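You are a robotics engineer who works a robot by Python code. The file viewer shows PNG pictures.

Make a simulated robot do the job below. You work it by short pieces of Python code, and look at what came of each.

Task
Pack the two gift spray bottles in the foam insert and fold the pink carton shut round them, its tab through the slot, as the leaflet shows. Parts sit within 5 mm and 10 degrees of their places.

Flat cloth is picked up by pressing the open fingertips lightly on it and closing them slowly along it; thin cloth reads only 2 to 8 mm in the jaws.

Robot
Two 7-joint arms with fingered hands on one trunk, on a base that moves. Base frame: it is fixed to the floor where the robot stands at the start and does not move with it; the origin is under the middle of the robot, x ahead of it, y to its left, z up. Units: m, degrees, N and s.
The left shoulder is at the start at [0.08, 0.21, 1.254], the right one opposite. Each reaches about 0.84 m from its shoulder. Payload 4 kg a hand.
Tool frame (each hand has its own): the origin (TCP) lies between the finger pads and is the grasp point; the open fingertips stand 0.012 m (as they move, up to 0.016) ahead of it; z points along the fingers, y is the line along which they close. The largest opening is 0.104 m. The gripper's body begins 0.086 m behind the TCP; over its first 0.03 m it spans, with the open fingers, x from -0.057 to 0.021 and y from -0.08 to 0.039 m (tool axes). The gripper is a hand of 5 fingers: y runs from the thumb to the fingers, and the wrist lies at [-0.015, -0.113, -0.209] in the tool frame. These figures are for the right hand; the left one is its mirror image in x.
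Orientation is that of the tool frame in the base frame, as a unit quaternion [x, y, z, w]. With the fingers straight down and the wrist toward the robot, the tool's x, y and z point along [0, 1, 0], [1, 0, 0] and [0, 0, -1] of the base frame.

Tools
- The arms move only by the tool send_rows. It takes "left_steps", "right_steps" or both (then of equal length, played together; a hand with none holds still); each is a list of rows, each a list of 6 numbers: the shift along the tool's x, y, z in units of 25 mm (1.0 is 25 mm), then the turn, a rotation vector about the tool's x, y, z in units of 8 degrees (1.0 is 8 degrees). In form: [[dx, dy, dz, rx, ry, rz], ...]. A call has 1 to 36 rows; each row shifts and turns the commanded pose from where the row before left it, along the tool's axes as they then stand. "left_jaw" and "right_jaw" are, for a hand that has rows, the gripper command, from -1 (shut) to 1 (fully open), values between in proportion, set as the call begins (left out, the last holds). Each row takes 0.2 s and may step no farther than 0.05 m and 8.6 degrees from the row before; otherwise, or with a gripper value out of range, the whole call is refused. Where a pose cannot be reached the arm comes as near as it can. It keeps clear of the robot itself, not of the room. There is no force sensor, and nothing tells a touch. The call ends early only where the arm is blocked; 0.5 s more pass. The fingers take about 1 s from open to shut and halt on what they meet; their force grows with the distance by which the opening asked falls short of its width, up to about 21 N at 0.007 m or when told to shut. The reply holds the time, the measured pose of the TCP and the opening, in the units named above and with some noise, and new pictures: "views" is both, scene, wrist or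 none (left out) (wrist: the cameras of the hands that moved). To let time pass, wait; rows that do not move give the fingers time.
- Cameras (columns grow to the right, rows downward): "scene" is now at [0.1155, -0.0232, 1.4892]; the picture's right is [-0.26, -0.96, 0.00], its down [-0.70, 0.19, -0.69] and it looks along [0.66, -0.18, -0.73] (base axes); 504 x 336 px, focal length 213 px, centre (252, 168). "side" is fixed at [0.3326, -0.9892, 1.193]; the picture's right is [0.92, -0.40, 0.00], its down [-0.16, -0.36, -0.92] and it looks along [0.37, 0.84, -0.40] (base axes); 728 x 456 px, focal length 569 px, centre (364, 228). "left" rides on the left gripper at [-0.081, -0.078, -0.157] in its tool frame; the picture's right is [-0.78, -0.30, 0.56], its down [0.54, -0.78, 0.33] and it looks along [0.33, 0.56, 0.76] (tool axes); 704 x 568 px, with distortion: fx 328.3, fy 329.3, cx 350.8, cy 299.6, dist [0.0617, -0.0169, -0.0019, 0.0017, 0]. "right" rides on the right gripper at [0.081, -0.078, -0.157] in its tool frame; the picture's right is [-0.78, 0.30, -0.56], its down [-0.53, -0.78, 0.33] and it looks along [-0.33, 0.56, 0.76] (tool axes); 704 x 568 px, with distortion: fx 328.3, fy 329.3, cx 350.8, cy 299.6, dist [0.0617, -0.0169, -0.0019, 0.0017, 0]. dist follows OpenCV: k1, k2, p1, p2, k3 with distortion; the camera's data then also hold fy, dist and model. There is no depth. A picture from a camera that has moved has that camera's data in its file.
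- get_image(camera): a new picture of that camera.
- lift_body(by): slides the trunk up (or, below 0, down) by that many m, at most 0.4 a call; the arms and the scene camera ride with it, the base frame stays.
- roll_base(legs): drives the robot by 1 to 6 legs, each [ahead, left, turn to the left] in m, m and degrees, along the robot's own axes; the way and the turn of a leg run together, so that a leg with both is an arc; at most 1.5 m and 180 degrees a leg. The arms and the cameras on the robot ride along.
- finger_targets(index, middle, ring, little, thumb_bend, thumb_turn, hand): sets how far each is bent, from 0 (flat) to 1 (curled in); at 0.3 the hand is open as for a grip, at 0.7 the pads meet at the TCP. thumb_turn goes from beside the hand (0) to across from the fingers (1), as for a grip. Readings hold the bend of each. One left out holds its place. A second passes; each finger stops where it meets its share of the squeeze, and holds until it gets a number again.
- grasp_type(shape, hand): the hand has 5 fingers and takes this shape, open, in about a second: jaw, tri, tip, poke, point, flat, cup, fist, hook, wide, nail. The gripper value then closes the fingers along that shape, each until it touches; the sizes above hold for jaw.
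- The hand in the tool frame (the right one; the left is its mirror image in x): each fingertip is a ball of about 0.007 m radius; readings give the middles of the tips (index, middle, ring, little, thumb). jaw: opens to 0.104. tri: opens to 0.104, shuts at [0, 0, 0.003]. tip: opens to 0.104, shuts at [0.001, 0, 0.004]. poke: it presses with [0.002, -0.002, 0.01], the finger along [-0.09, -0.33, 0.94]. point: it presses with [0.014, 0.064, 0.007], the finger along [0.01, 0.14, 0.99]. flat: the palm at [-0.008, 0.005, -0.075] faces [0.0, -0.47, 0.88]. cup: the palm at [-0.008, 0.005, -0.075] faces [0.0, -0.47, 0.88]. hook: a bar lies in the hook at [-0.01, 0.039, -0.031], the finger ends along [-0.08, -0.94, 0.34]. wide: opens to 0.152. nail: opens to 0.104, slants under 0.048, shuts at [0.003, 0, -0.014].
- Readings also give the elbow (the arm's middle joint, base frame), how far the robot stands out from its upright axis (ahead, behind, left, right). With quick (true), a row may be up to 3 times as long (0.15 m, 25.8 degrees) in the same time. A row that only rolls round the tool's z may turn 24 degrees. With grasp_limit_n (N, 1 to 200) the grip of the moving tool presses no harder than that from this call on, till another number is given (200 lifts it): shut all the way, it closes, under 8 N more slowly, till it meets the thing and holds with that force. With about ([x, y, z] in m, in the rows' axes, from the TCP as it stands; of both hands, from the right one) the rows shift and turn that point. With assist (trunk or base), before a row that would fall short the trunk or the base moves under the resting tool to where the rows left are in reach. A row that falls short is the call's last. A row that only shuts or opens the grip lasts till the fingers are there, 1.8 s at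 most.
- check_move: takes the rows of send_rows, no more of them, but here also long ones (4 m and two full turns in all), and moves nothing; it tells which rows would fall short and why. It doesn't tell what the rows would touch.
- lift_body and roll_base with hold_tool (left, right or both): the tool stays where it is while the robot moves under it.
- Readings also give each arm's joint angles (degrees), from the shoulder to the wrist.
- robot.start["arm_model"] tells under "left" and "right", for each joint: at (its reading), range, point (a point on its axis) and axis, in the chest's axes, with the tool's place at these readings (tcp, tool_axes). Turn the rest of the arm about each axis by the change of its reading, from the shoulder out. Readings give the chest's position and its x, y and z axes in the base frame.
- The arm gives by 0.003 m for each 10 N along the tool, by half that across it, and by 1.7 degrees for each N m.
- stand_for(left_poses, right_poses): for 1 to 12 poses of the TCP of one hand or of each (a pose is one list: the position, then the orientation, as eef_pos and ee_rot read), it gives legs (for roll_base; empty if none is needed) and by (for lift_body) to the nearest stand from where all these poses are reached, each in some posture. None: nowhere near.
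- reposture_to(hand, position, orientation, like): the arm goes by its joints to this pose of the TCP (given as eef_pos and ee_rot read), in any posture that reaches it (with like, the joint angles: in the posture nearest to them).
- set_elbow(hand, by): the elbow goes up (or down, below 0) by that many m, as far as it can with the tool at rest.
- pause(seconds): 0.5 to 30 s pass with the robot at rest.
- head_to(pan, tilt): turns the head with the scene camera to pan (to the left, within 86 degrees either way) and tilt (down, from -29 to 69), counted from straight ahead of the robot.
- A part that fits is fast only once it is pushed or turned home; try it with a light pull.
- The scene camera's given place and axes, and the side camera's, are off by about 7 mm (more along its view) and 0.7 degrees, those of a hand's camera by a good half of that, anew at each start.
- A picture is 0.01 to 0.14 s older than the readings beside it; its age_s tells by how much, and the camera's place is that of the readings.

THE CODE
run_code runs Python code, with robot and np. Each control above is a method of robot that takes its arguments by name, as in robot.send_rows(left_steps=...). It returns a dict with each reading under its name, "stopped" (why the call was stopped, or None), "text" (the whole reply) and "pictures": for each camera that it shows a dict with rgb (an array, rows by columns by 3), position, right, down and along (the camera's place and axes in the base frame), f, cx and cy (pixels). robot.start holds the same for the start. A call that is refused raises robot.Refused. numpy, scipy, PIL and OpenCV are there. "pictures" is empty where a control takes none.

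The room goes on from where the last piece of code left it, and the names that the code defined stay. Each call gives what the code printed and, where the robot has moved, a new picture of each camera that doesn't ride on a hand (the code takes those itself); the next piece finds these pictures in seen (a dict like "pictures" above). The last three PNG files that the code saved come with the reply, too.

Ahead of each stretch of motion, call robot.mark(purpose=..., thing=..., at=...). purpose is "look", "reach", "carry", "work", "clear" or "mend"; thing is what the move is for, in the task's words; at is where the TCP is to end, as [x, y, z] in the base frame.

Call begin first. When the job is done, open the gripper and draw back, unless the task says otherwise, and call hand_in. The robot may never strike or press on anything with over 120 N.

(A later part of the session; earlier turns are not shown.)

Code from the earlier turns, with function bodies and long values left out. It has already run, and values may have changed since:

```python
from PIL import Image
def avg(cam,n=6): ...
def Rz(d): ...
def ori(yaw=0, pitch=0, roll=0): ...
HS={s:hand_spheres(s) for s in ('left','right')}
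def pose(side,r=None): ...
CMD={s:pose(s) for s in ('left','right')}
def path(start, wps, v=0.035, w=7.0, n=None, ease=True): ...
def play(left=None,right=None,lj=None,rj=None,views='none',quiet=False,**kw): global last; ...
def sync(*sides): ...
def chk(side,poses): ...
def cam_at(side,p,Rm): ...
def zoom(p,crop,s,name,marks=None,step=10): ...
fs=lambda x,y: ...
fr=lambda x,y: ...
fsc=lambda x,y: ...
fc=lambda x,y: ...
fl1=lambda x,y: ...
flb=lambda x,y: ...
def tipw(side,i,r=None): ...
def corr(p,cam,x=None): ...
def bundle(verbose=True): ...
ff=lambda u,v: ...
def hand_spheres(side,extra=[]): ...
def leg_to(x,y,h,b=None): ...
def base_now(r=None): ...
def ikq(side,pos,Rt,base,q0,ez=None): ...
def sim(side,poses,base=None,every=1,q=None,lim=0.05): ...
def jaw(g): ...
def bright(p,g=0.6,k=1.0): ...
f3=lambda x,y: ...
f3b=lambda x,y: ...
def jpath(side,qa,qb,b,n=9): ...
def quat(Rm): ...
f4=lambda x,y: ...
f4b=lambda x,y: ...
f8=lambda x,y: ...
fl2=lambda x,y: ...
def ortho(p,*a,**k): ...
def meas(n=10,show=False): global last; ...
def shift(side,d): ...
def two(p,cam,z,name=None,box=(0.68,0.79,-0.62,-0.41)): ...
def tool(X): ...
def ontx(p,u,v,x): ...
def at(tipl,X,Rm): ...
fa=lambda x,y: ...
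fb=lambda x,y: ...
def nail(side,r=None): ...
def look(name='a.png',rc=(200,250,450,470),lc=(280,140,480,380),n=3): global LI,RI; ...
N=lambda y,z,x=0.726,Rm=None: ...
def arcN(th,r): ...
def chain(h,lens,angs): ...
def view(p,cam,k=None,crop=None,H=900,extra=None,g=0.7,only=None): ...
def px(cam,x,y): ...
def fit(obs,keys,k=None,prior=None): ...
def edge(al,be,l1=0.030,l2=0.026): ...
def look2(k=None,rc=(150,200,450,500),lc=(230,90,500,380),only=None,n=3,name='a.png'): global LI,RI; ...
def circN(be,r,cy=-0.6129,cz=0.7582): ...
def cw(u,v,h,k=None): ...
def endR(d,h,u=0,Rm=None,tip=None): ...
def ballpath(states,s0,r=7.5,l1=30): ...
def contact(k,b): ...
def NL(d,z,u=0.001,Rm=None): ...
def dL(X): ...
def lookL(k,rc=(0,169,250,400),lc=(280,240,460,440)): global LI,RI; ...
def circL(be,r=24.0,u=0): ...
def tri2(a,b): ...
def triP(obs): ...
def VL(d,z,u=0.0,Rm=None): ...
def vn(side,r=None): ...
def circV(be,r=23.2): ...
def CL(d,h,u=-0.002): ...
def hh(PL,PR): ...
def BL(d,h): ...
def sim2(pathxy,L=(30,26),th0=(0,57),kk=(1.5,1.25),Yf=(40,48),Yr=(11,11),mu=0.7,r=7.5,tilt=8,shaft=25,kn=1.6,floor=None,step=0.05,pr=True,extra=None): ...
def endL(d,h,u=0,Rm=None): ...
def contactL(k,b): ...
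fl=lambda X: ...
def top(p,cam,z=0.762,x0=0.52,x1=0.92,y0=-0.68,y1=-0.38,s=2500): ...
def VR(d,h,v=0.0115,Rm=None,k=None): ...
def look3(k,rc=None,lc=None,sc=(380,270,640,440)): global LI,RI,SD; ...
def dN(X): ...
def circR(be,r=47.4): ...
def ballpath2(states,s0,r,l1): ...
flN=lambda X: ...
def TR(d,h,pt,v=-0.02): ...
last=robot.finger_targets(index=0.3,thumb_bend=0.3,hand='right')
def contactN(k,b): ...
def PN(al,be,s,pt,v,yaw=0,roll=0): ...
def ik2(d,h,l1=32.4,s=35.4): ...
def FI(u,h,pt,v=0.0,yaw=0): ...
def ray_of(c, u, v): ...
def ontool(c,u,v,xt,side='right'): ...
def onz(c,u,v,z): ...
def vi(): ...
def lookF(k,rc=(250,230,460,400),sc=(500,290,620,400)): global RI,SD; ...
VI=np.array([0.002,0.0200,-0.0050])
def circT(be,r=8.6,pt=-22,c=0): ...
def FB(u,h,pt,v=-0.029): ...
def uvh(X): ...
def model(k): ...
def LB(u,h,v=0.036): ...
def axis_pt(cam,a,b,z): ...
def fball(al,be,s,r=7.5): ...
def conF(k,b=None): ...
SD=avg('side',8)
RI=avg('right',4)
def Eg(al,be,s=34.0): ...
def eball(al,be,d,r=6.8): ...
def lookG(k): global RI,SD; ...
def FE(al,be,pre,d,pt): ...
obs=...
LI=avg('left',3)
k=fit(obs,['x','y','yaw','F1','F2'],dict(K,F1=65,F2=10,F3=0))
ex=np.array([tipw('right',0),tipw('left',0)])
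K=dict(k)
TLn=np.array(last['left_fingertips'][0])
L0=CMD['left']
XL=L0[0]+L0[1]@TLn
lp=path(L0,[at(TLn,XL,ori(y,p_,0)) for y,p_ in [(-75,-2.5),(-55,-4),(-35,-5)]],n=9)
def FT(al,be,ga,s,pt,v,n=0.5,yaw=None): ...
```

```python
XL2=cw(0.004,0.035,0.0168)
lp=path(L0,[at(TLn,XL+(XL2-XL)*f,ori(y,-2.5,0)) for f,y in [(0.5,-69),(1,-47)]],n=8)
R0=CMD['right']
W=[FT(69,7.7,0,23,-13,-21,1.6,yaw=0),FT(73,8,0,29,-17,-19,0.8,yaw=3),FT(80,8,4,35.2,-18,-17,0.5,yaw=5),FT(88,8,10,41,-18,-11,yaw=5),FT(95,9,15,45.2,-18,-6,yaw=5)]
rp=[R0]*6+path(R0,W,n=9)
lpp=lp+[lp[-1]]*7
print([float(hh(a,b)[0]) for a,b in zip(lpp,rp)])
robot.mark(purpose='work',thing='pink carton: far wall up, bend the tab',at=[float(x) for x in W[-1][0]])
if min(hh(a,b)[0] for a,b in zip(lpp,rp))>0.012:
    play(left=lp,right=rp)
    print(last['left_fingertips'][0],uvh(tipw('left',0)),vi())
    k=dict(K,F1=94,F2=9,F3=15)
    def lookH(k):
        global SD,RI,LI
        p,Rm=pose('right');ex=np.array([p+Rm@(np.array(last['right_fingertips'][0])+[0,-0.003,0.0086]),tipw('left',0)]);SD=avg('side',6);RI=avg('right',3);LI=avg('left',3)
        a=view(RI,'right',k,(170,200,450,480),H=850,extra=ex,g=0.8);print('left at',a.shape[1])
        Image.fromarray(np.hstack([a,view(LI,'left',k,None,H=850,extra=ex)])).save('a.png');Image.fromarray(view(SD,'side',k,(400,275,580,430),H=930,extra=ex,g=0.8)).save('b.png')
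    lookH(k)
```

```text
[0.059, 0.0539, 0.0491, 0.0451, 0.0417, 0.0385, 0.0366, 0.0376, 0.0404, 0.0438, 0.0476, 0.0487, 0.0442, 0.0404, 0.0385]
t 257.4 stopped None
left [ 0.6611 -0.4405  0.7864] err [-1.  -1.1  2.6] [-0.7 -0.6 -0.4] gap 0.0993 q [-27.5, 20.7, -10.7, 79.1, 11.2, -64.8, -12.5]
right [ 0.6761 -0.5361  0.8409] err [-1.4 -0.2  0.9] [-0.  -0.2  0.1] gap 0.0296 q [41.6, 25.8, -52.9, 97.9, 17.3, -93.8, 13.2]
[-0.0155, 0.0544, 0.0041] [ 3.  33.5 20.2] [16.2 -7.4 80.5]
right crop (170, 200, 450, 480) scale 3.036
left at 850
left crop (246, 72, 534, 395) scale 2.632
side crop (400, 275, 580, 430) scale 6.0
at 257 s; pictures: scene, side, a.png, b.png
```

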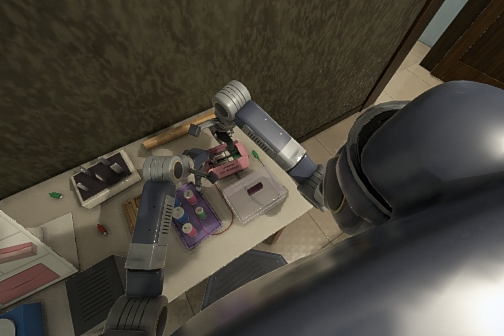

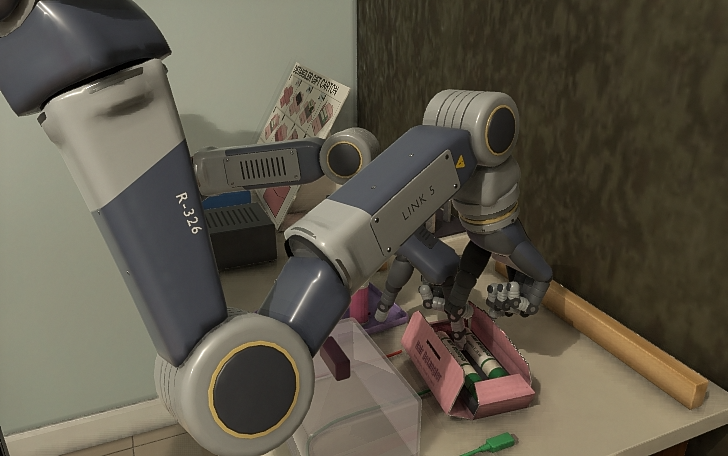

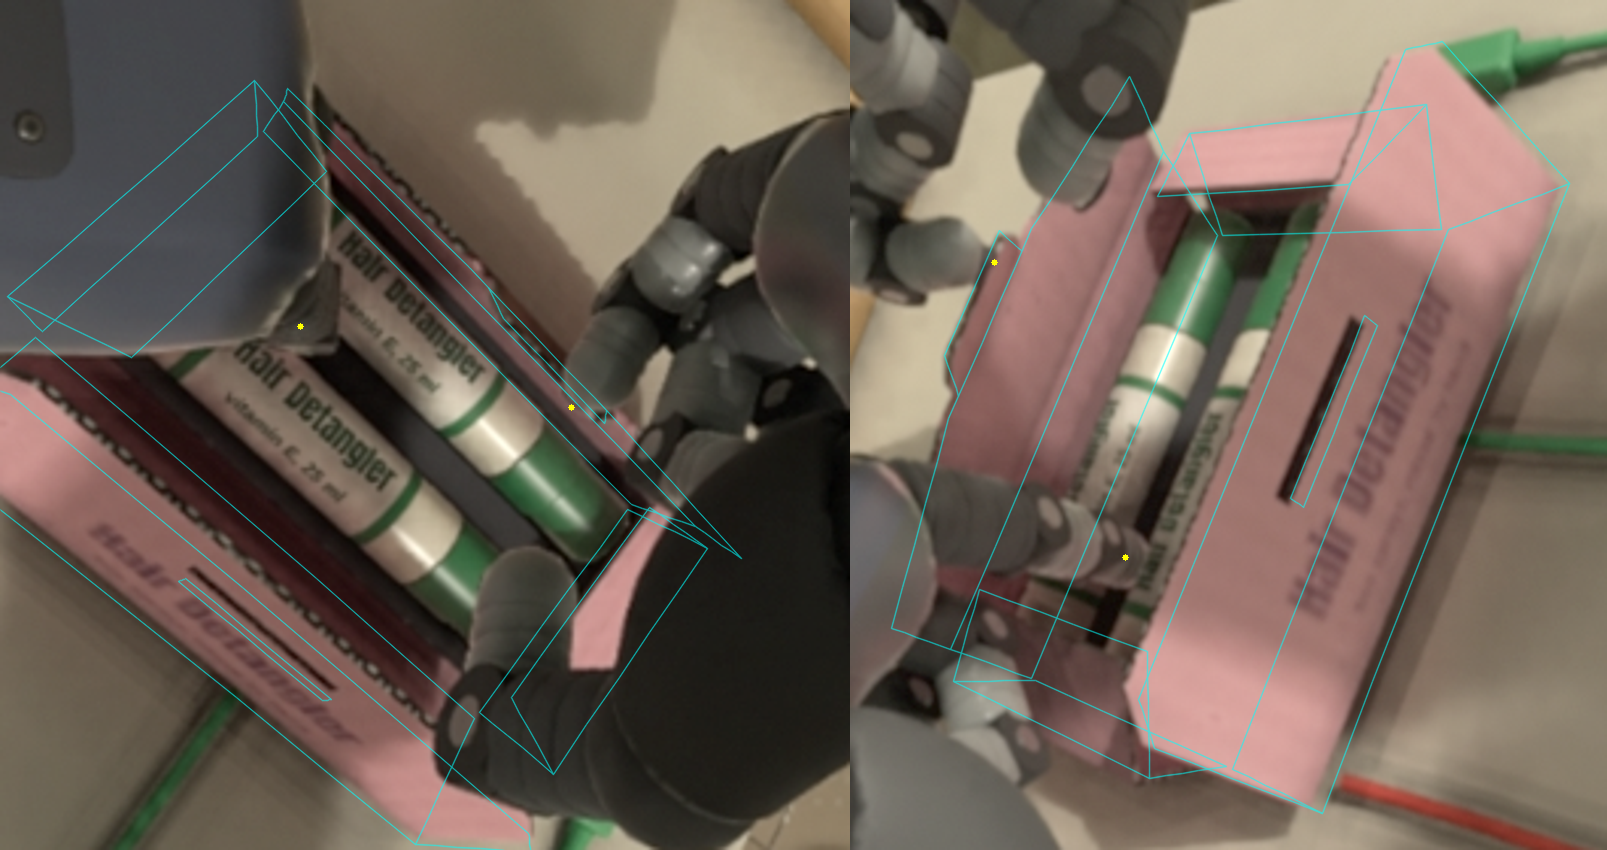

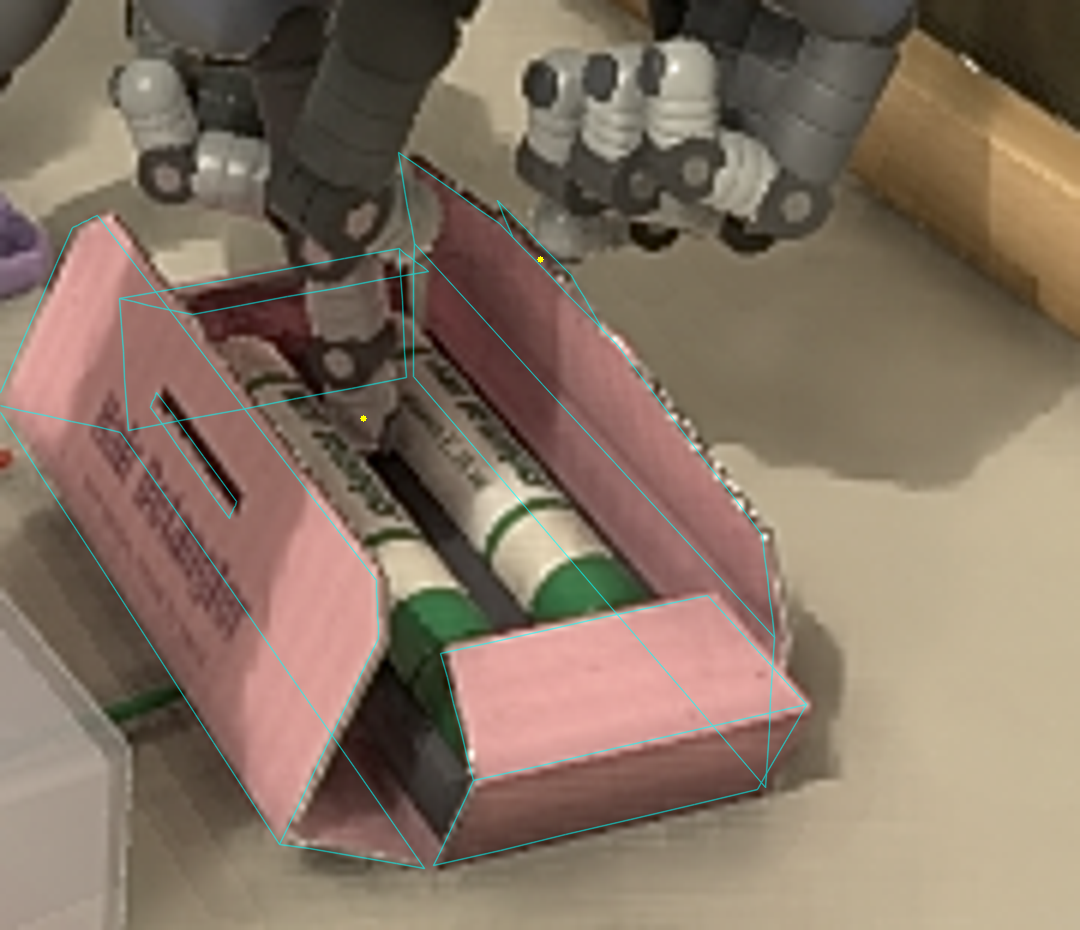

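```python
obs=[('T1l',px('left',944-850,366)),('T1r',px('left',1002-850,235)),('F2r',px('side',766,535)),('F1r',px('side',789,645)),('F2l',px('side',402,156)),('F3r',px('side',609,333)),('T1l',px('side',498,206)),('T1r',px('side',563,281)),('R1f',px('side',807,706)),('R1n',px('side',474,780)),('N1r',px('side',281,845)),('N1l',px('left',1322-850,812)),('N1r',px('left',1560-850,186)),('N3r',px('left',1390-850,55)),('N3l',px('left',1124-850,686))]
k=fit(obs,['x','y','yaw','F1','F2','F3','N1','N2'],k)
def conT(k):
    p,Rm=pose('right');X=p+Rm@(np.array(last['right_fingertips'][0])+[0,-0.003,0.0086])
    q=Rz(-k['yaw'])@(X-[k['x'],k['y'],k['z']])*1e3
    a,f,g=np.radians(np.cumsum([k['F1'],k['F2'],k['F3']]));c=np.array([35.3+35*np.cos(a)+35.2*np.cos(f),35*np.sin(a)+35.2*np.sin(f)]);d=np.array([q[0],q[2]])-c
    print('nail',q.round(1),'crease',c.round(1),'s',round(d@[np.cos(g),np.sin(g)],1),'n',round(d@[np.sin(g),-np.cos(g)],1))
conT(k)
a=view(LI,'left',k,(250,120,370,250),H=900,g=0.7,only='FT');b=view(SD,'side',k,(465,290,525,350),H=900,g=0.7,only='FT');print(a.shape)
Image.fromarray(np.hstack([a,b])).save('a.png')
```

```text
{'x': 0.68, 'y': -0.5237, 'yaw': -6.7025, 'F1': 90.5753, 'F2': 16.457, 'F3': 14.0848, 'N1': 25.2049, 'N2': 90.1565} res px [ 1.4 -2.5 -0.  -0.2  0.1 -0.2 -0.4 -2.1 -0.3 -0.6  1.6  2.4 -0.6 -0.5  0.8 -0.5  0.4 -0.7  0.5 -0.2  0.6 -0.8 -1.2 -0.2  1.2 -1.3 -1.1  0.4  0.8  3.2]
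nail [15.6 -7.7 80.5] crease [24.6 68.7] s 14.8 n -1.6
left crop (250, 120, 370, 250) scale 6.923
side crop (465, 290, 525, 350) scale 15.0
(900, 830, 3)
at 257 s; pictures: a.png
```

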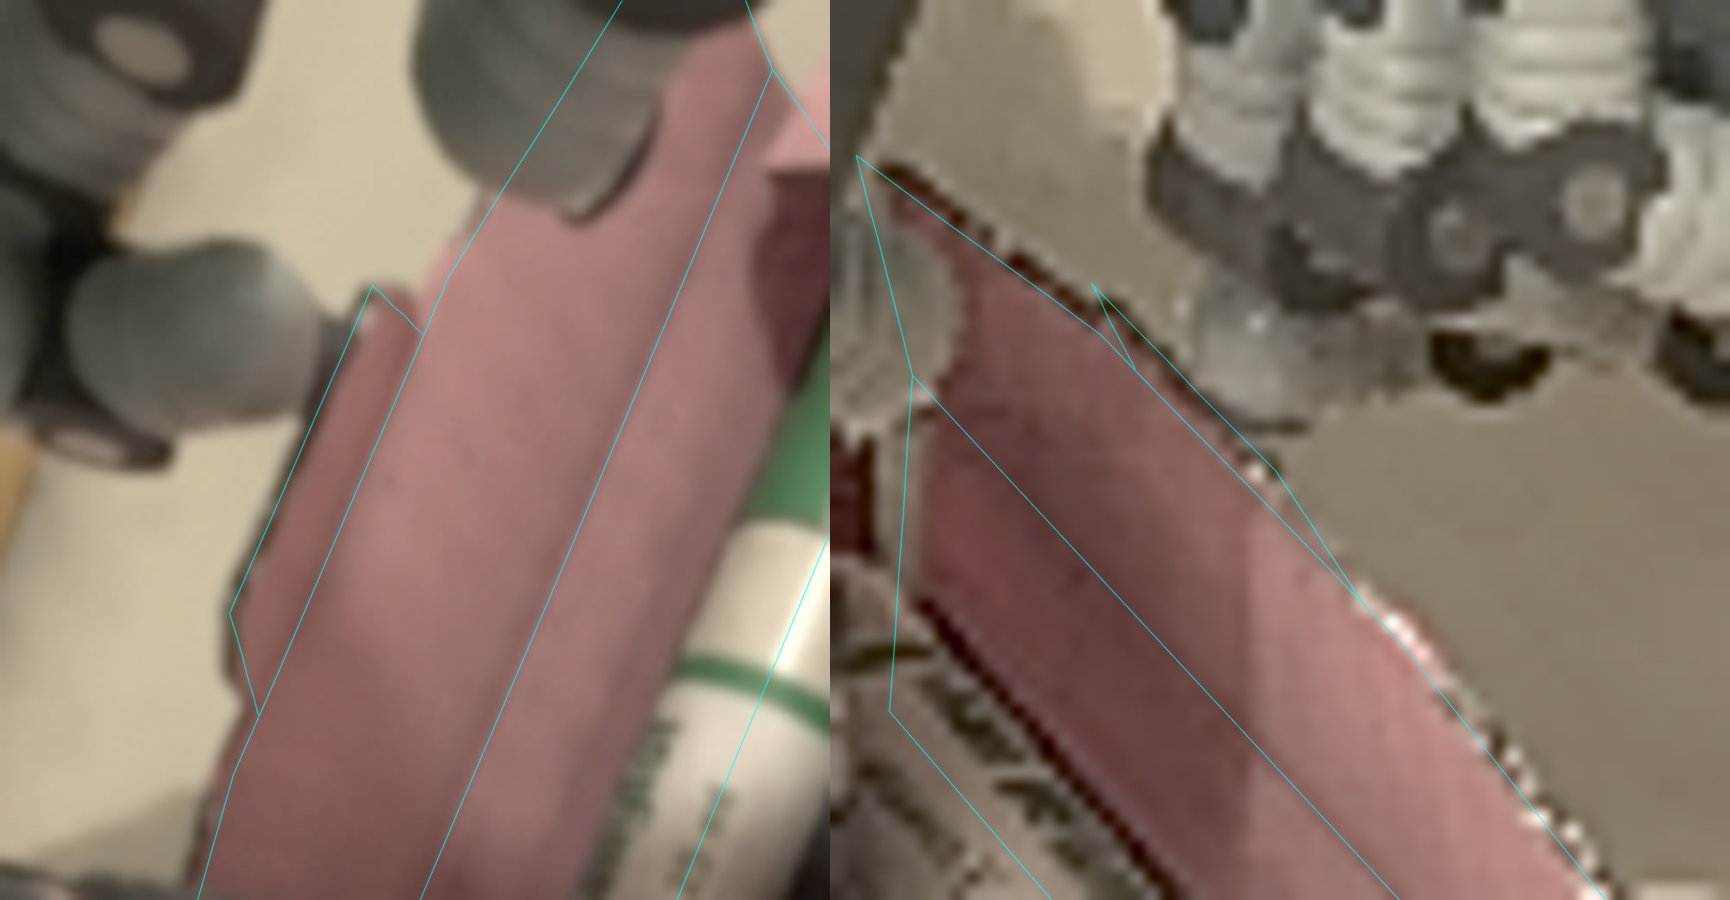

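```python
K=dict(k)
def NAIL(u,h,pt=-18,v=-6,yaw=5): return at(VI,cw((u-0.4)*1e-3,v*1e-3,(h-1.4)*1e-3),ori(yaw,pt,0))
def npos(al,be,ga,s,n=0.5):
    a,f,g=np.radians([al,al+be,al+be+ga]);return np.array([35.3+35*np.cos(a)+35.2*np.cos(f)+s*np.cos(g)+n*np.sin(g),35*np.sin(a)+35.2*np.sin(f)+s*np.sin(g)-n*np.cos(g)])
rp=[NAIL(17.3,77.5),NAIL(15.0,75.3),NAIL(12.2,72.8),NAIL(10.5,70.5)]
play(right=rp)
print(uvh(tipw('left',0)),vi())
k=dict(K,F2=21,F3=52)
def lookT(k):
    global SD,RI,LI
    p,Rm=pose('right');ex=np.array([p+Rm@(np.array(last['right_fingertips'][0])+[0,-0.003,0.0086])]);SD=avg('side',8);LI=avg('left',4);RI=avg('right',3)
    a=view(LI,'left',k,(240,100,400,290),H=900,g=0.7,only='FT',extra=ex);b=view(SD,'side',k,(455,285,545,400),H=900,g=0.7,only='FT',extra=ex);print('side at',a.shape[1])
    Image.fromarray(np.hstack([a,b])).save('a.png');Image.fromarray(view(RI,'right',k,(240,240,430,410),H=800,g=0.7,only='FT',extra=ex)).save('b.png')
lookT(k)
```

```text
t 258.6 stopped None
right [ 0.6688 -0.5348  0.8327] err [-0.2 -0.2  1.6] [ 0.  -0.2  0.2] gap 0.0301 q [43.0, 23.1, -53.7, 98.7, 15.6, -92.8, 12.2]
[ 3.1 34.3 20.2] [10.8 -6.  70.7]
left crop (240, 100, 400, 290) scale 4.737
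side crop (455, 285, 545, 400) scale 7.826
side at 757
right crop (240, 240, 430, 410) scale 4.706
at 259 s; pictures: scene, side, a.png, b.png
```

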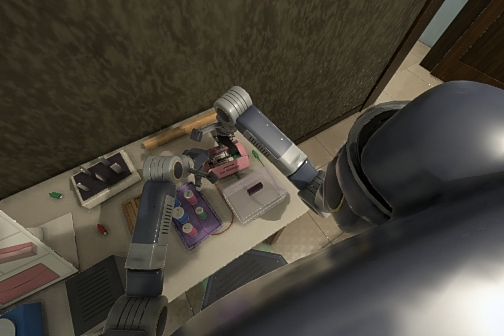

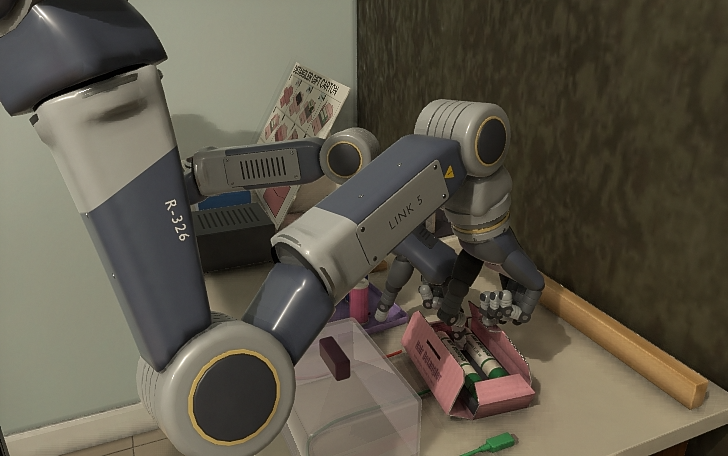

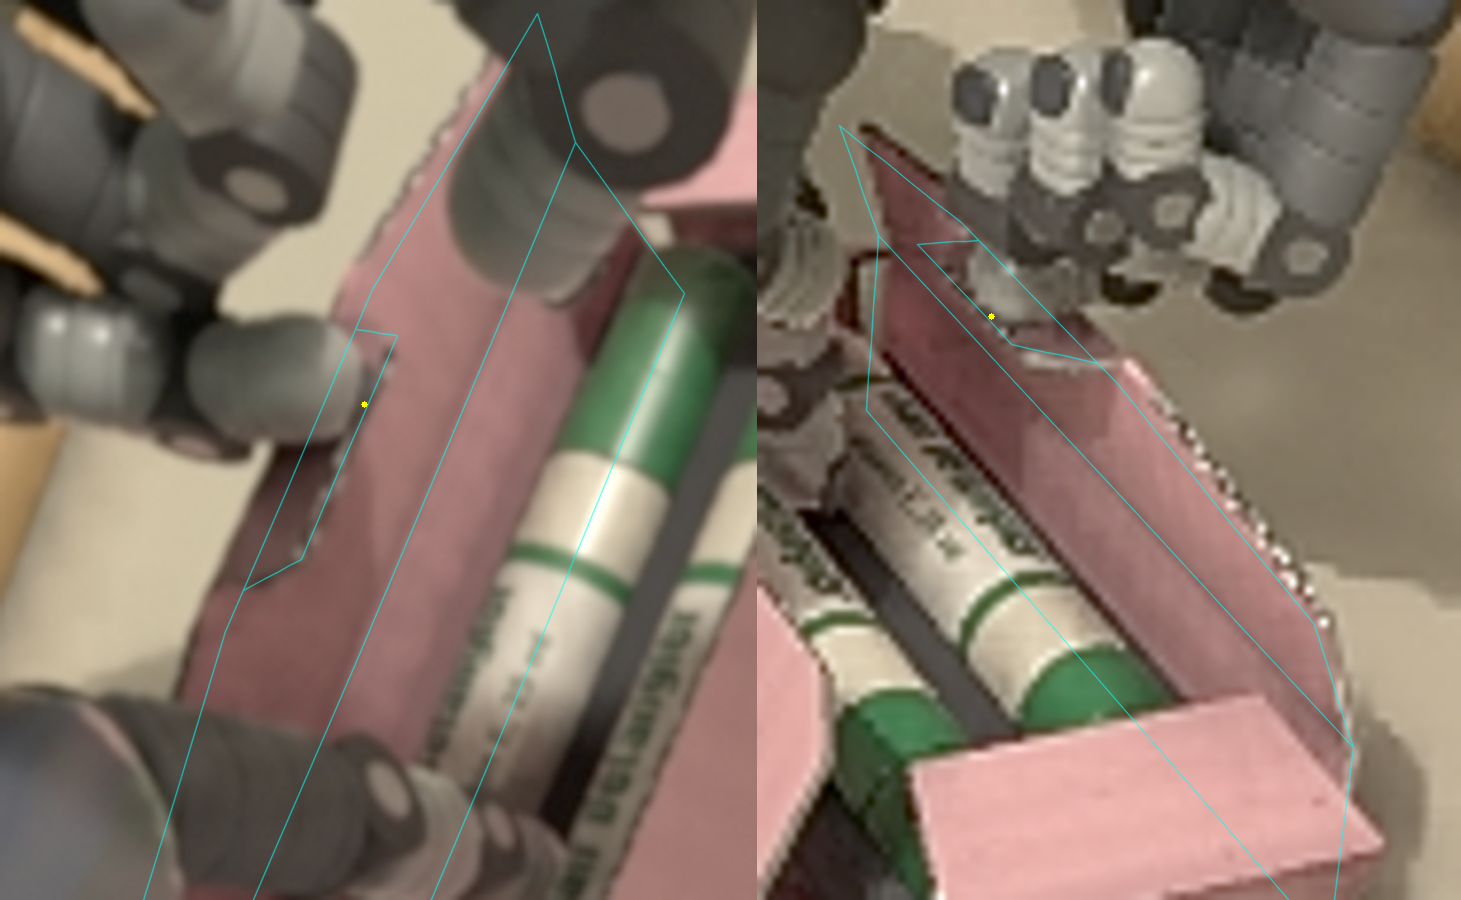

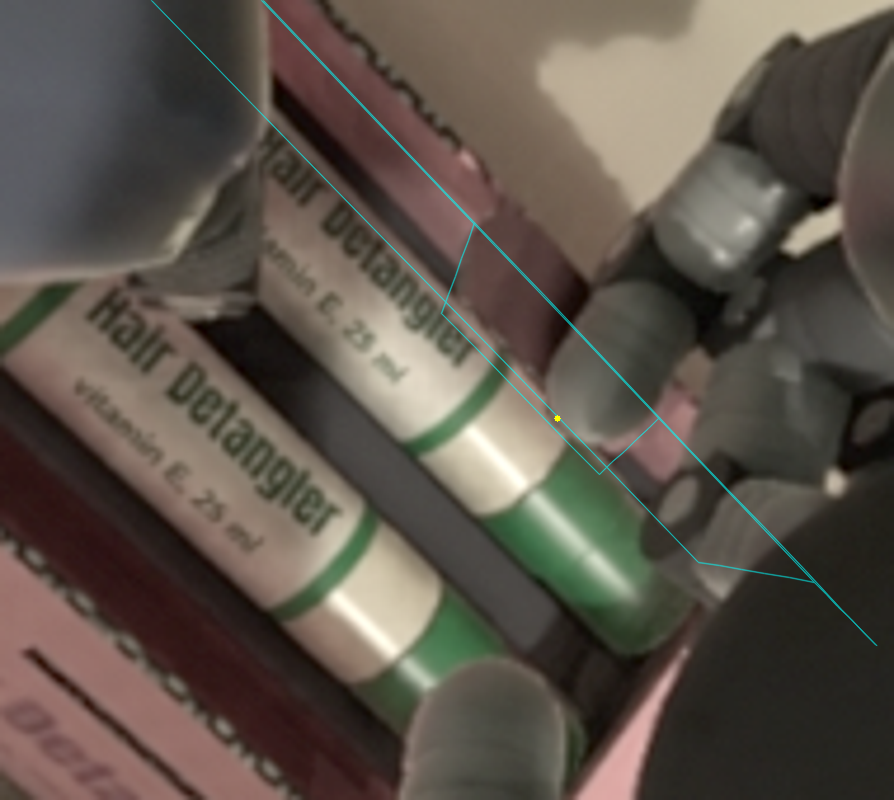

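```python
obs=[('T1l',px('left',300,556)),('T1r',px('left',392,352)),('F3r',px('left',338,292)),('F3l',px('left',197,622)),('F2r',px('left',505,52)),('F2r',px('side',1326-757,620)),('F2l',px('side',862-757,126)),('F3r',px('side',1130-757,364)),('T1r',px('side',1032-757,358)),('T1l',px('right',452,300)),('F3l',px('right',468,156))]
k=fit(obs,['F1','F2','F3'],k);conT(k)
k1=fit(obs,['x','F1','F2','F3'],k);conT(k1)
```

```text
{'F1': 82.3054, 'F2': 29.4465, 'F3': 65.1815} res px [-1.   2.9 -0.7  0.2  2.1 -0.1  1.1  1.1  1.3 -6.8  2.5 -0.   0.4 -0.5  2.1  2.   0.5  0.   0.2 -2.4 -0.1  1.6]
nail [10.8 -6.  70.7] crease [26.9 67.4] s 16.3 n 2.4
{'x': 0.6839, 'F1': 89.3237, 'F2': 22.3344, 'F3': 65.1037} res px [-1.4  3.3 -1.1  0.5  1.8  0.2  0.7  1.6  1.2 -6.6  2.  -0.5  0.1 -0.8  1.7  1.5  0.1 -0.4 -0.4 -2.6 -0.7  1.3]
nail [ 6.9 -6.4 70.7] crease [22.7 67.7] s 16.0 n 2.1
at 259 s; pictures: none, as the robot has not moved
```

```python
obs2=[o for i,o in enumerate(obs) if i!=4]
k=fit(obs2,['F1','F2','F3'],k);conT(k)
k1=fit(obs2,['x','F1','F2','F3'],k);conT(k1)
p,Rm=pose('right');ex=np.array([p+Rm@(np.array(last['right_fingertips'][0])+[0,-0.003,0.0086])])
a=view(LI,'left',k,(270,150,350,230),H=800,g=0.55,only='FT',extra=ex);b=view(SD,'side',k,(470,305,510,345),H=800,g=0.55,only='FT',extra=ex)
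Image.fromarray(np.hstack([a,b])).save('a.png')
```

```text
{'F1': 89.8735, 'F2': 15.3766, 'F3': 75.7286} res px [-0.8  2.4 -0.4 -0.5  1.3 -1.9  0.1  0.   1.  -0.6 -0.9 -1.   1.6  0.9 -0.1 -0.3 -0.2 -1.4  0.1  2.2]
nail [10.8 -6.  70.7] crease [26.1 69. ] s 15.3 n 2.0
{'x': 0.6806, 'F1': 91.178, 'F2': 13.8521, 'F3': 75.8638} res px [-0.8  2.5 -0.5 -0.5  1.2 -1.8  0.   0.1  0.9 -0.6 -0.9 -1.1  1.5  0.9 -0.2 -0.4 -0.3 -1.5  0.   2.1]
nail [10.2 -6.  70.7] crease [25.5 69. ] s 15.2 n 1.9
left crop (270, 150, 350, 230) scale 10.0
side crop (470, 305, 510, 345) scale 20.0
at 259 s; pictures: a.png
```

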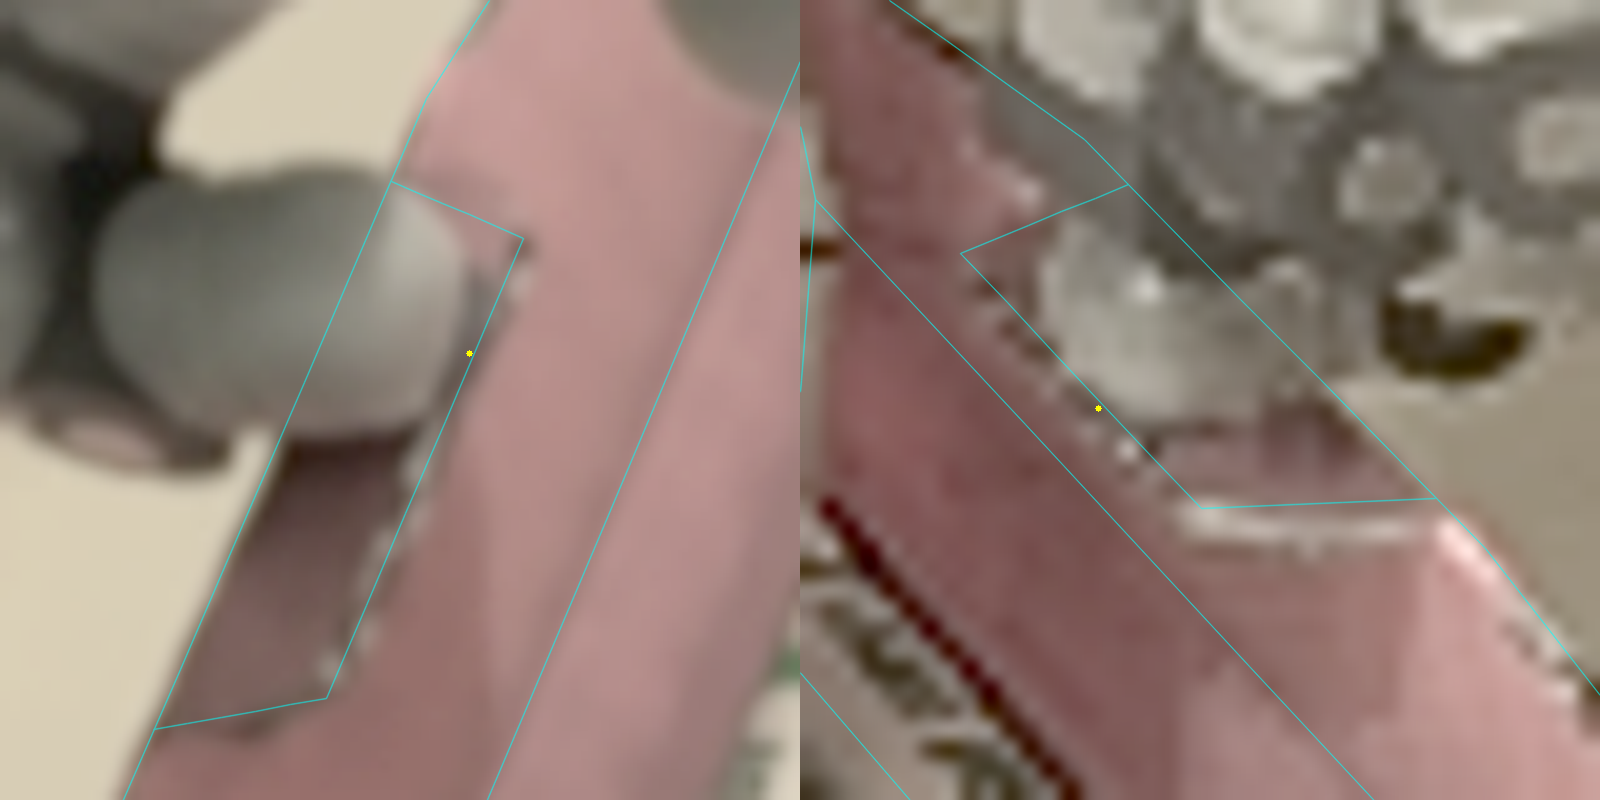

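```python
K=dict(k)
B0=np.array([10.5,70.5])
D=[(3,-0.2),(9,0),(16,-0.3),(23,-1.2),(29,-2.8),(32,-3.9),(32,-4.1),(32,-4.1),(32,-4.1)]
rp=[NAIL(*(B0+d)) for d in D]
play(right=rp)
print(uvh(tipw('left',0)),vi())
k=dict(K,F1=70,F2=5,F3=110)
def lookT(k,lc=(190,100,380,300),sc=(470,290,570,410)):
    global SD,RI,LI
    p,Rm=pose('right');ft=np.array(last['right_fingertips']);ex=np.array([p+Rm@(ft[0]+[0,-0.003,0.0086]),p+Rm@(ft[4]+[0,0.006,0.0078])]);SD=avg('side',8);LI=avg('left',4);RI=avg('right',3)
    a=view(LI,'left',k,lc,H=900,g=0.7,only='FT',extra=ex);b=view(SD,'side',k,sc,H=900,g=0.7,only='FT',extra=ex);print('side at',a.shape[1])
    Image.fromarray(np.hstack([a,b])).save('a.png');Image.fromarray(view(RI,'right',k,(240,240,430,410),H=800,g=0.7,only='FT',extra=ex)).save('b.png')
lookT(k)
```

```text
t 260.5 stopped None
right [ 0.7007 -0.5385  0.8279] err [-0.1 -0.2  0.9] [-0.1 -0.3  0.3] gap 0.0296 q [38.8, 28.7, -51.4, 91.3, 18.7, -89.7, 13.0]
[ 3.3 34.5 20.1] [41.7 -7.1 64.7]
left crop (190, 100, 380, 300) scale 4.5
side crop (470, 290, 570, 410) scale 7.5
side at 855
right crop (240, 240, 430, 410) scale 4.706
at 261 s; pictures: scene, side, a.png, b.png
```

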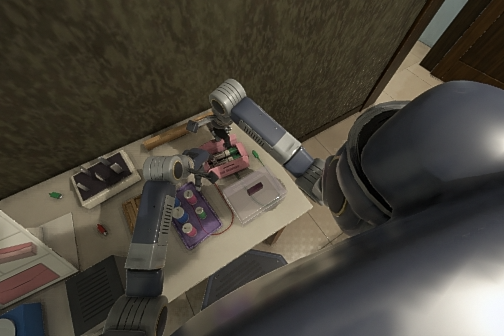

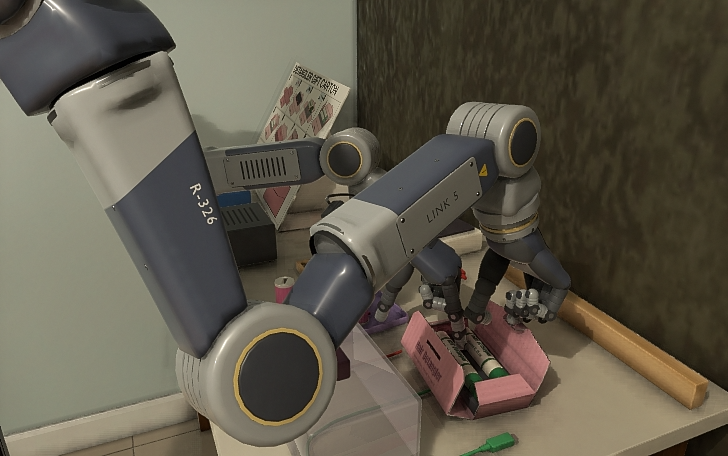

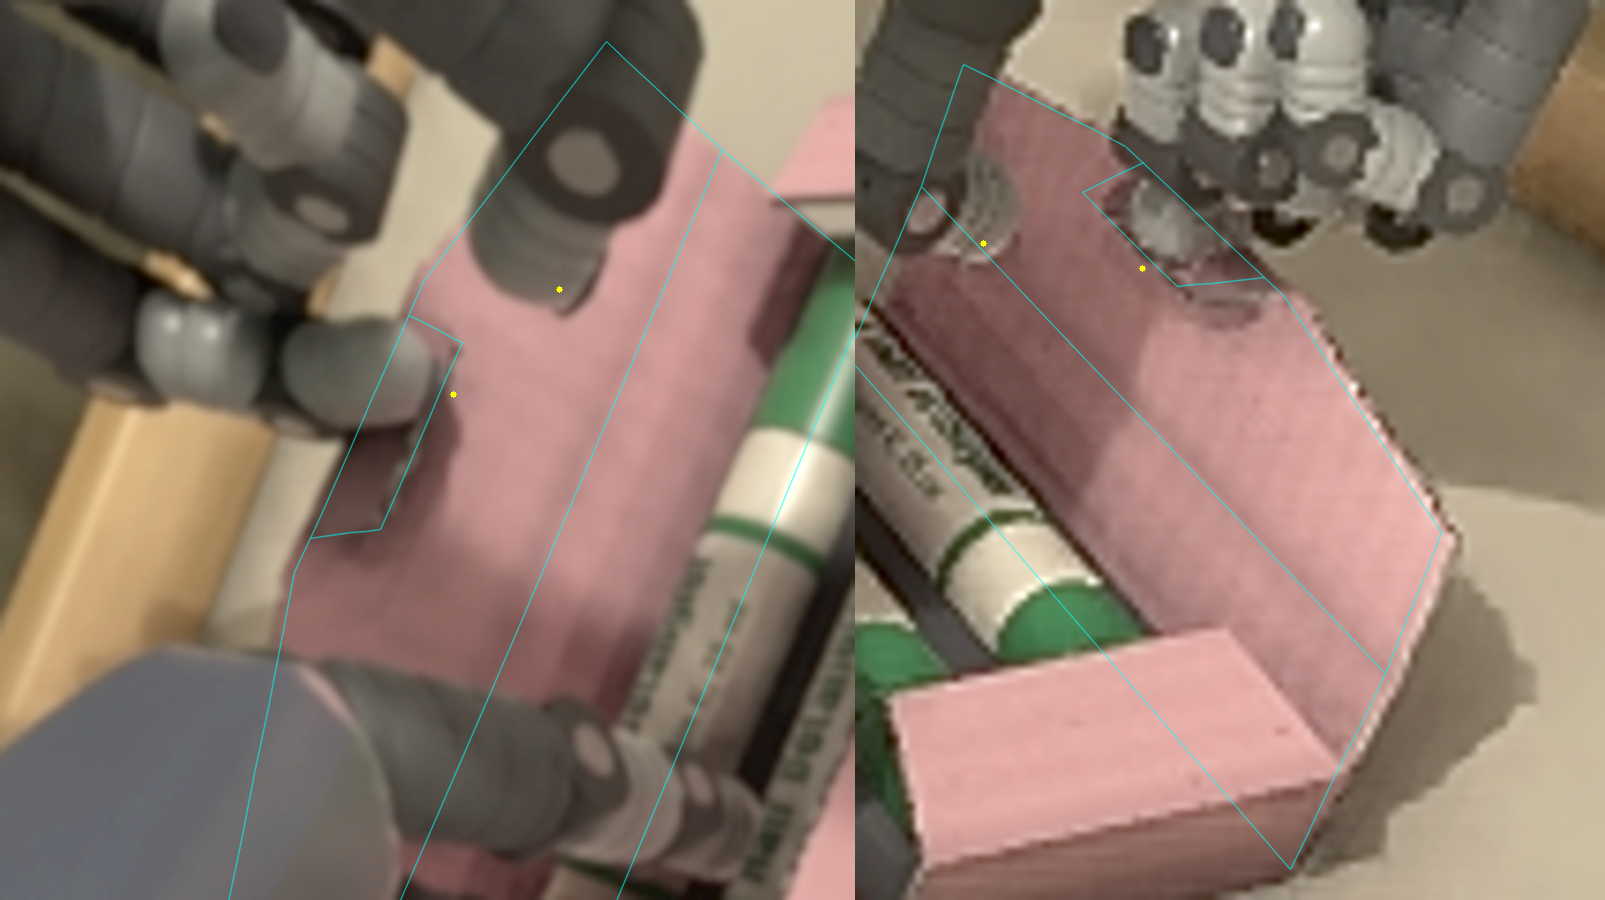

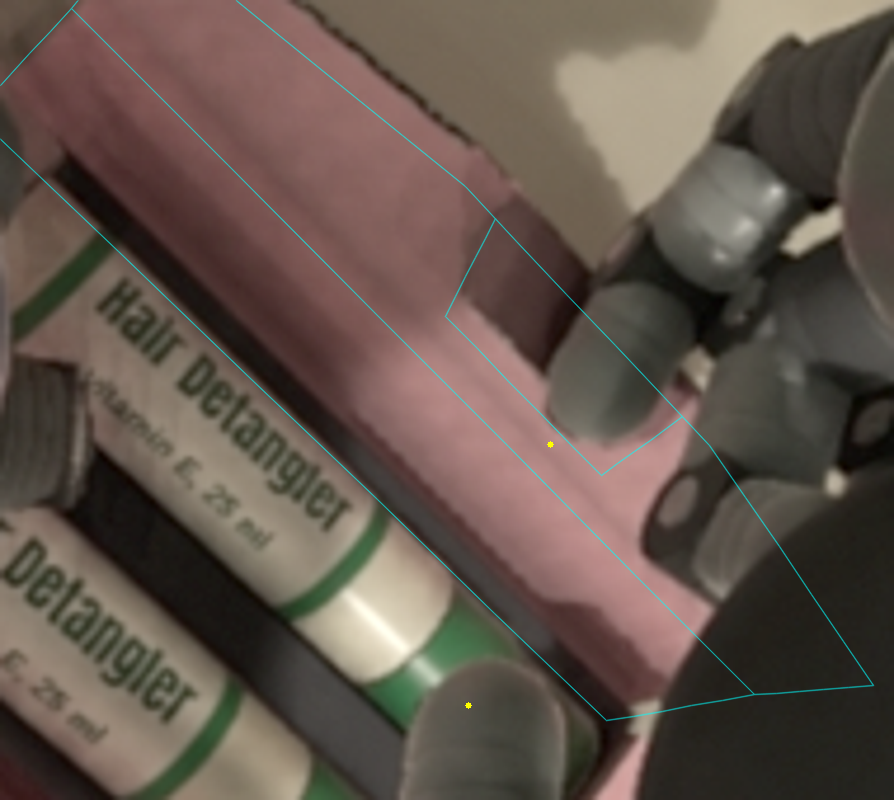

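```python
obs=[('T1l',px('left',380,520)),('T1r',px('left',452,350)),('F3r',px('left',416,265)),('F3l',px('left',282,578)),('F2r',px('side',1457-855,540)),('F3r',px('side',1298-855,293)),('T1r',px('side',1192-855,305)),('T0l',px('right',513,198)),('T1l',px('right',466,295)),('F3l',px('right',474,146))]
k=fit(obs,['F1','F2','F3'],k);conT(k)
k1=fit(obs,['x','F1','F2','F3'],k);conT(k1)
a=view(LI,'left',k,(250,140,330,240),H=800,g=0.55,only='FT');b=view(SD,'side',k,(495,300,540,345),H=800,g=0.55,only='FT');c_=view(RI,'right',k,(320,260,400,340),H=800,g=0.55,only='FT')
Image.fromarray(np.hstack([a,b,c_])).save('a.png')
```

```text
{'F1': 69.0697, 'F2': -0.0249, 'F3': 118.1439} res px [-1.7  2.8  0.1 -0.1 -0.7  4.8  0.9 -0.9  0.1 -0.8  1.   0.8  0.9 -1.8 -0.5 -0.2 -1.4 -0.5  1.4  4.1]
nail [41.7 -7.1 64.7] crease [60.4 65.6] s 18.6 n 1.5
{'x': 0.6811, 'F1': 70.0844, 'F2': 0.1189, 'F3': 118.4803} res px [-1.8  2.9  0.  -0.  -1.1  4.5  0.4 -1.1  0.1 -1.2  0.8  0.4  0.8 -1.9 -0.5 -0.2 -1.6 -0.5  1.4  4.1]
nail [40.6 -7.2 64.7] crease [59.1 66. ] s 18.5 n 1.5
left crop (250, 140, 330, 240) scale 8.0
side crop (495, 300, 540, 345) scale 17.778
right crop (320, 260, 400, 340) scale 10.0
at 261 s; pictures: none, as the robot has not moved
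```

```python
B1=B0+[32,-4.1]
rp=[NAIL(*(B1+d),pt=p_) for d,p_ in [((3,-1.8),-17),((6,-3.7),-16),((8.3,-5.2),-15)]]
play(right=rp+[rp[-1]]*4)
print(vi())
k=dict(k,F1=62,F2=0,F3=132);lookT(k)
```

```text
t 262.0 stopped None
right [ 0.7081 -0.5396  0.8228] err [-0.9 -0.3  2.1] [ 0.  -0.4  0.1] gap 0.0299 q [40.0, 26.7, -51.8, 91.6, 16.9, -85.7, 12.0]
[49.1 -6.2 62.6]
left crop (190, 100, 380, 300) scale 4.5
side crop (470, 290, 570, 410) scale 7.5
side at 855
right crop (240, 240, 430, 410) scale 4.706
at 262 s; pictures: scene, side, a.png, b.png
```

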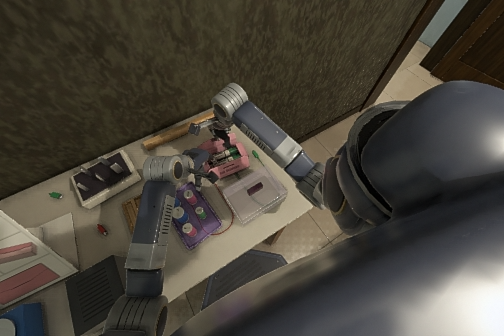

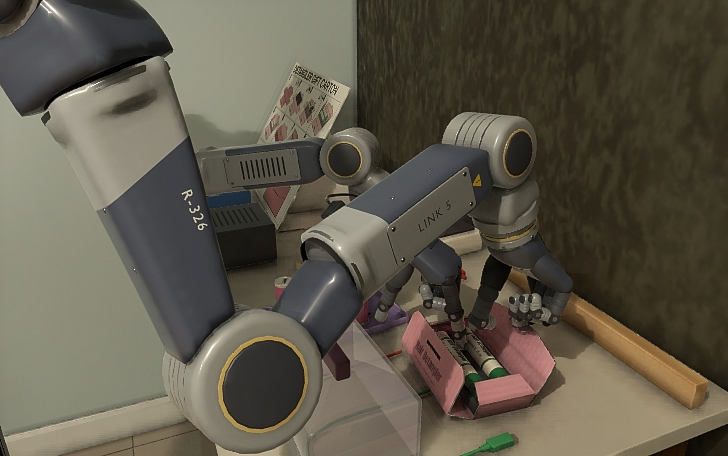

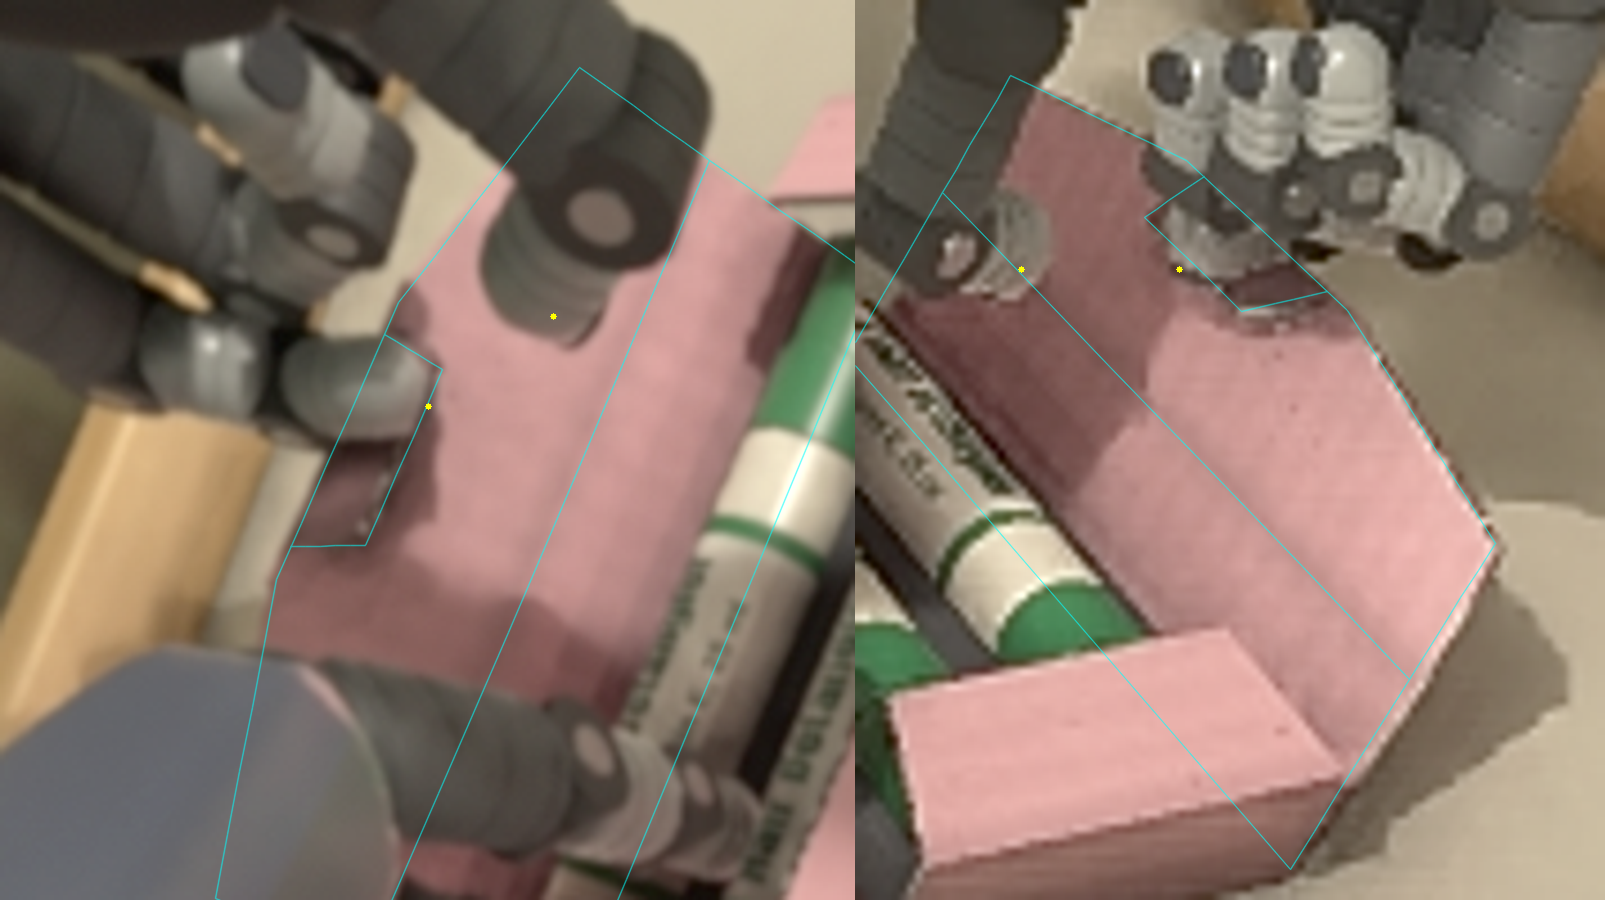

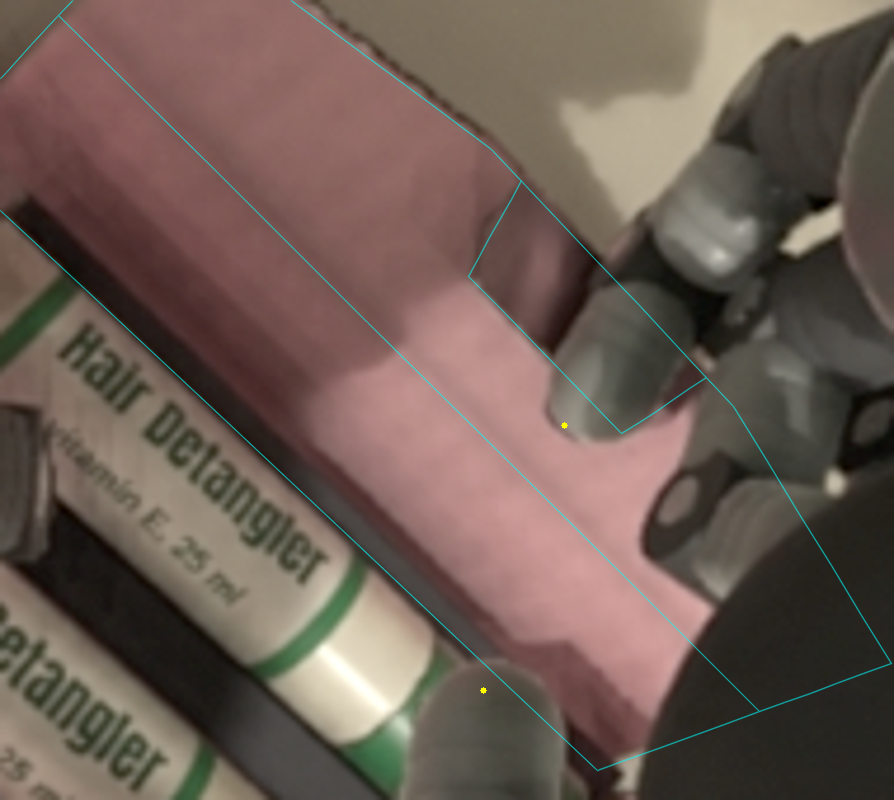

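```python
B2=B1+[8.3,-5.2]
W=[NAIL(*(B2+[1,8]),pt=-16),NAIL(62,74,pt=-18),NAIL(75,70,pt=-18)]
play(right=path(CMD['right'],W,n=5))
print(vi())
k=dict(k,F1=66,F2=0,F3=98);lookT(k)
```

```text
t 263.4 stopped None
right [ 0.7341 -0.543   0.8312] err [ 1.  -0.9  0.6] [ 0.2 -0.2  0.1] gap 0.0291 q [34.5, 34.6, -48.8, 83.8, 21.9, -87.7, 13.3]
[75.1 -7.2 69. ]
left crop (190, 100, 380, 300) scale 4.5
side crop (470, 290, 570, 410) scale 7.5
side at 855
right crop (240, 240, 430, 410) scale 4.706
at 263 s; pictures: scene, side, a.png, b.png
```

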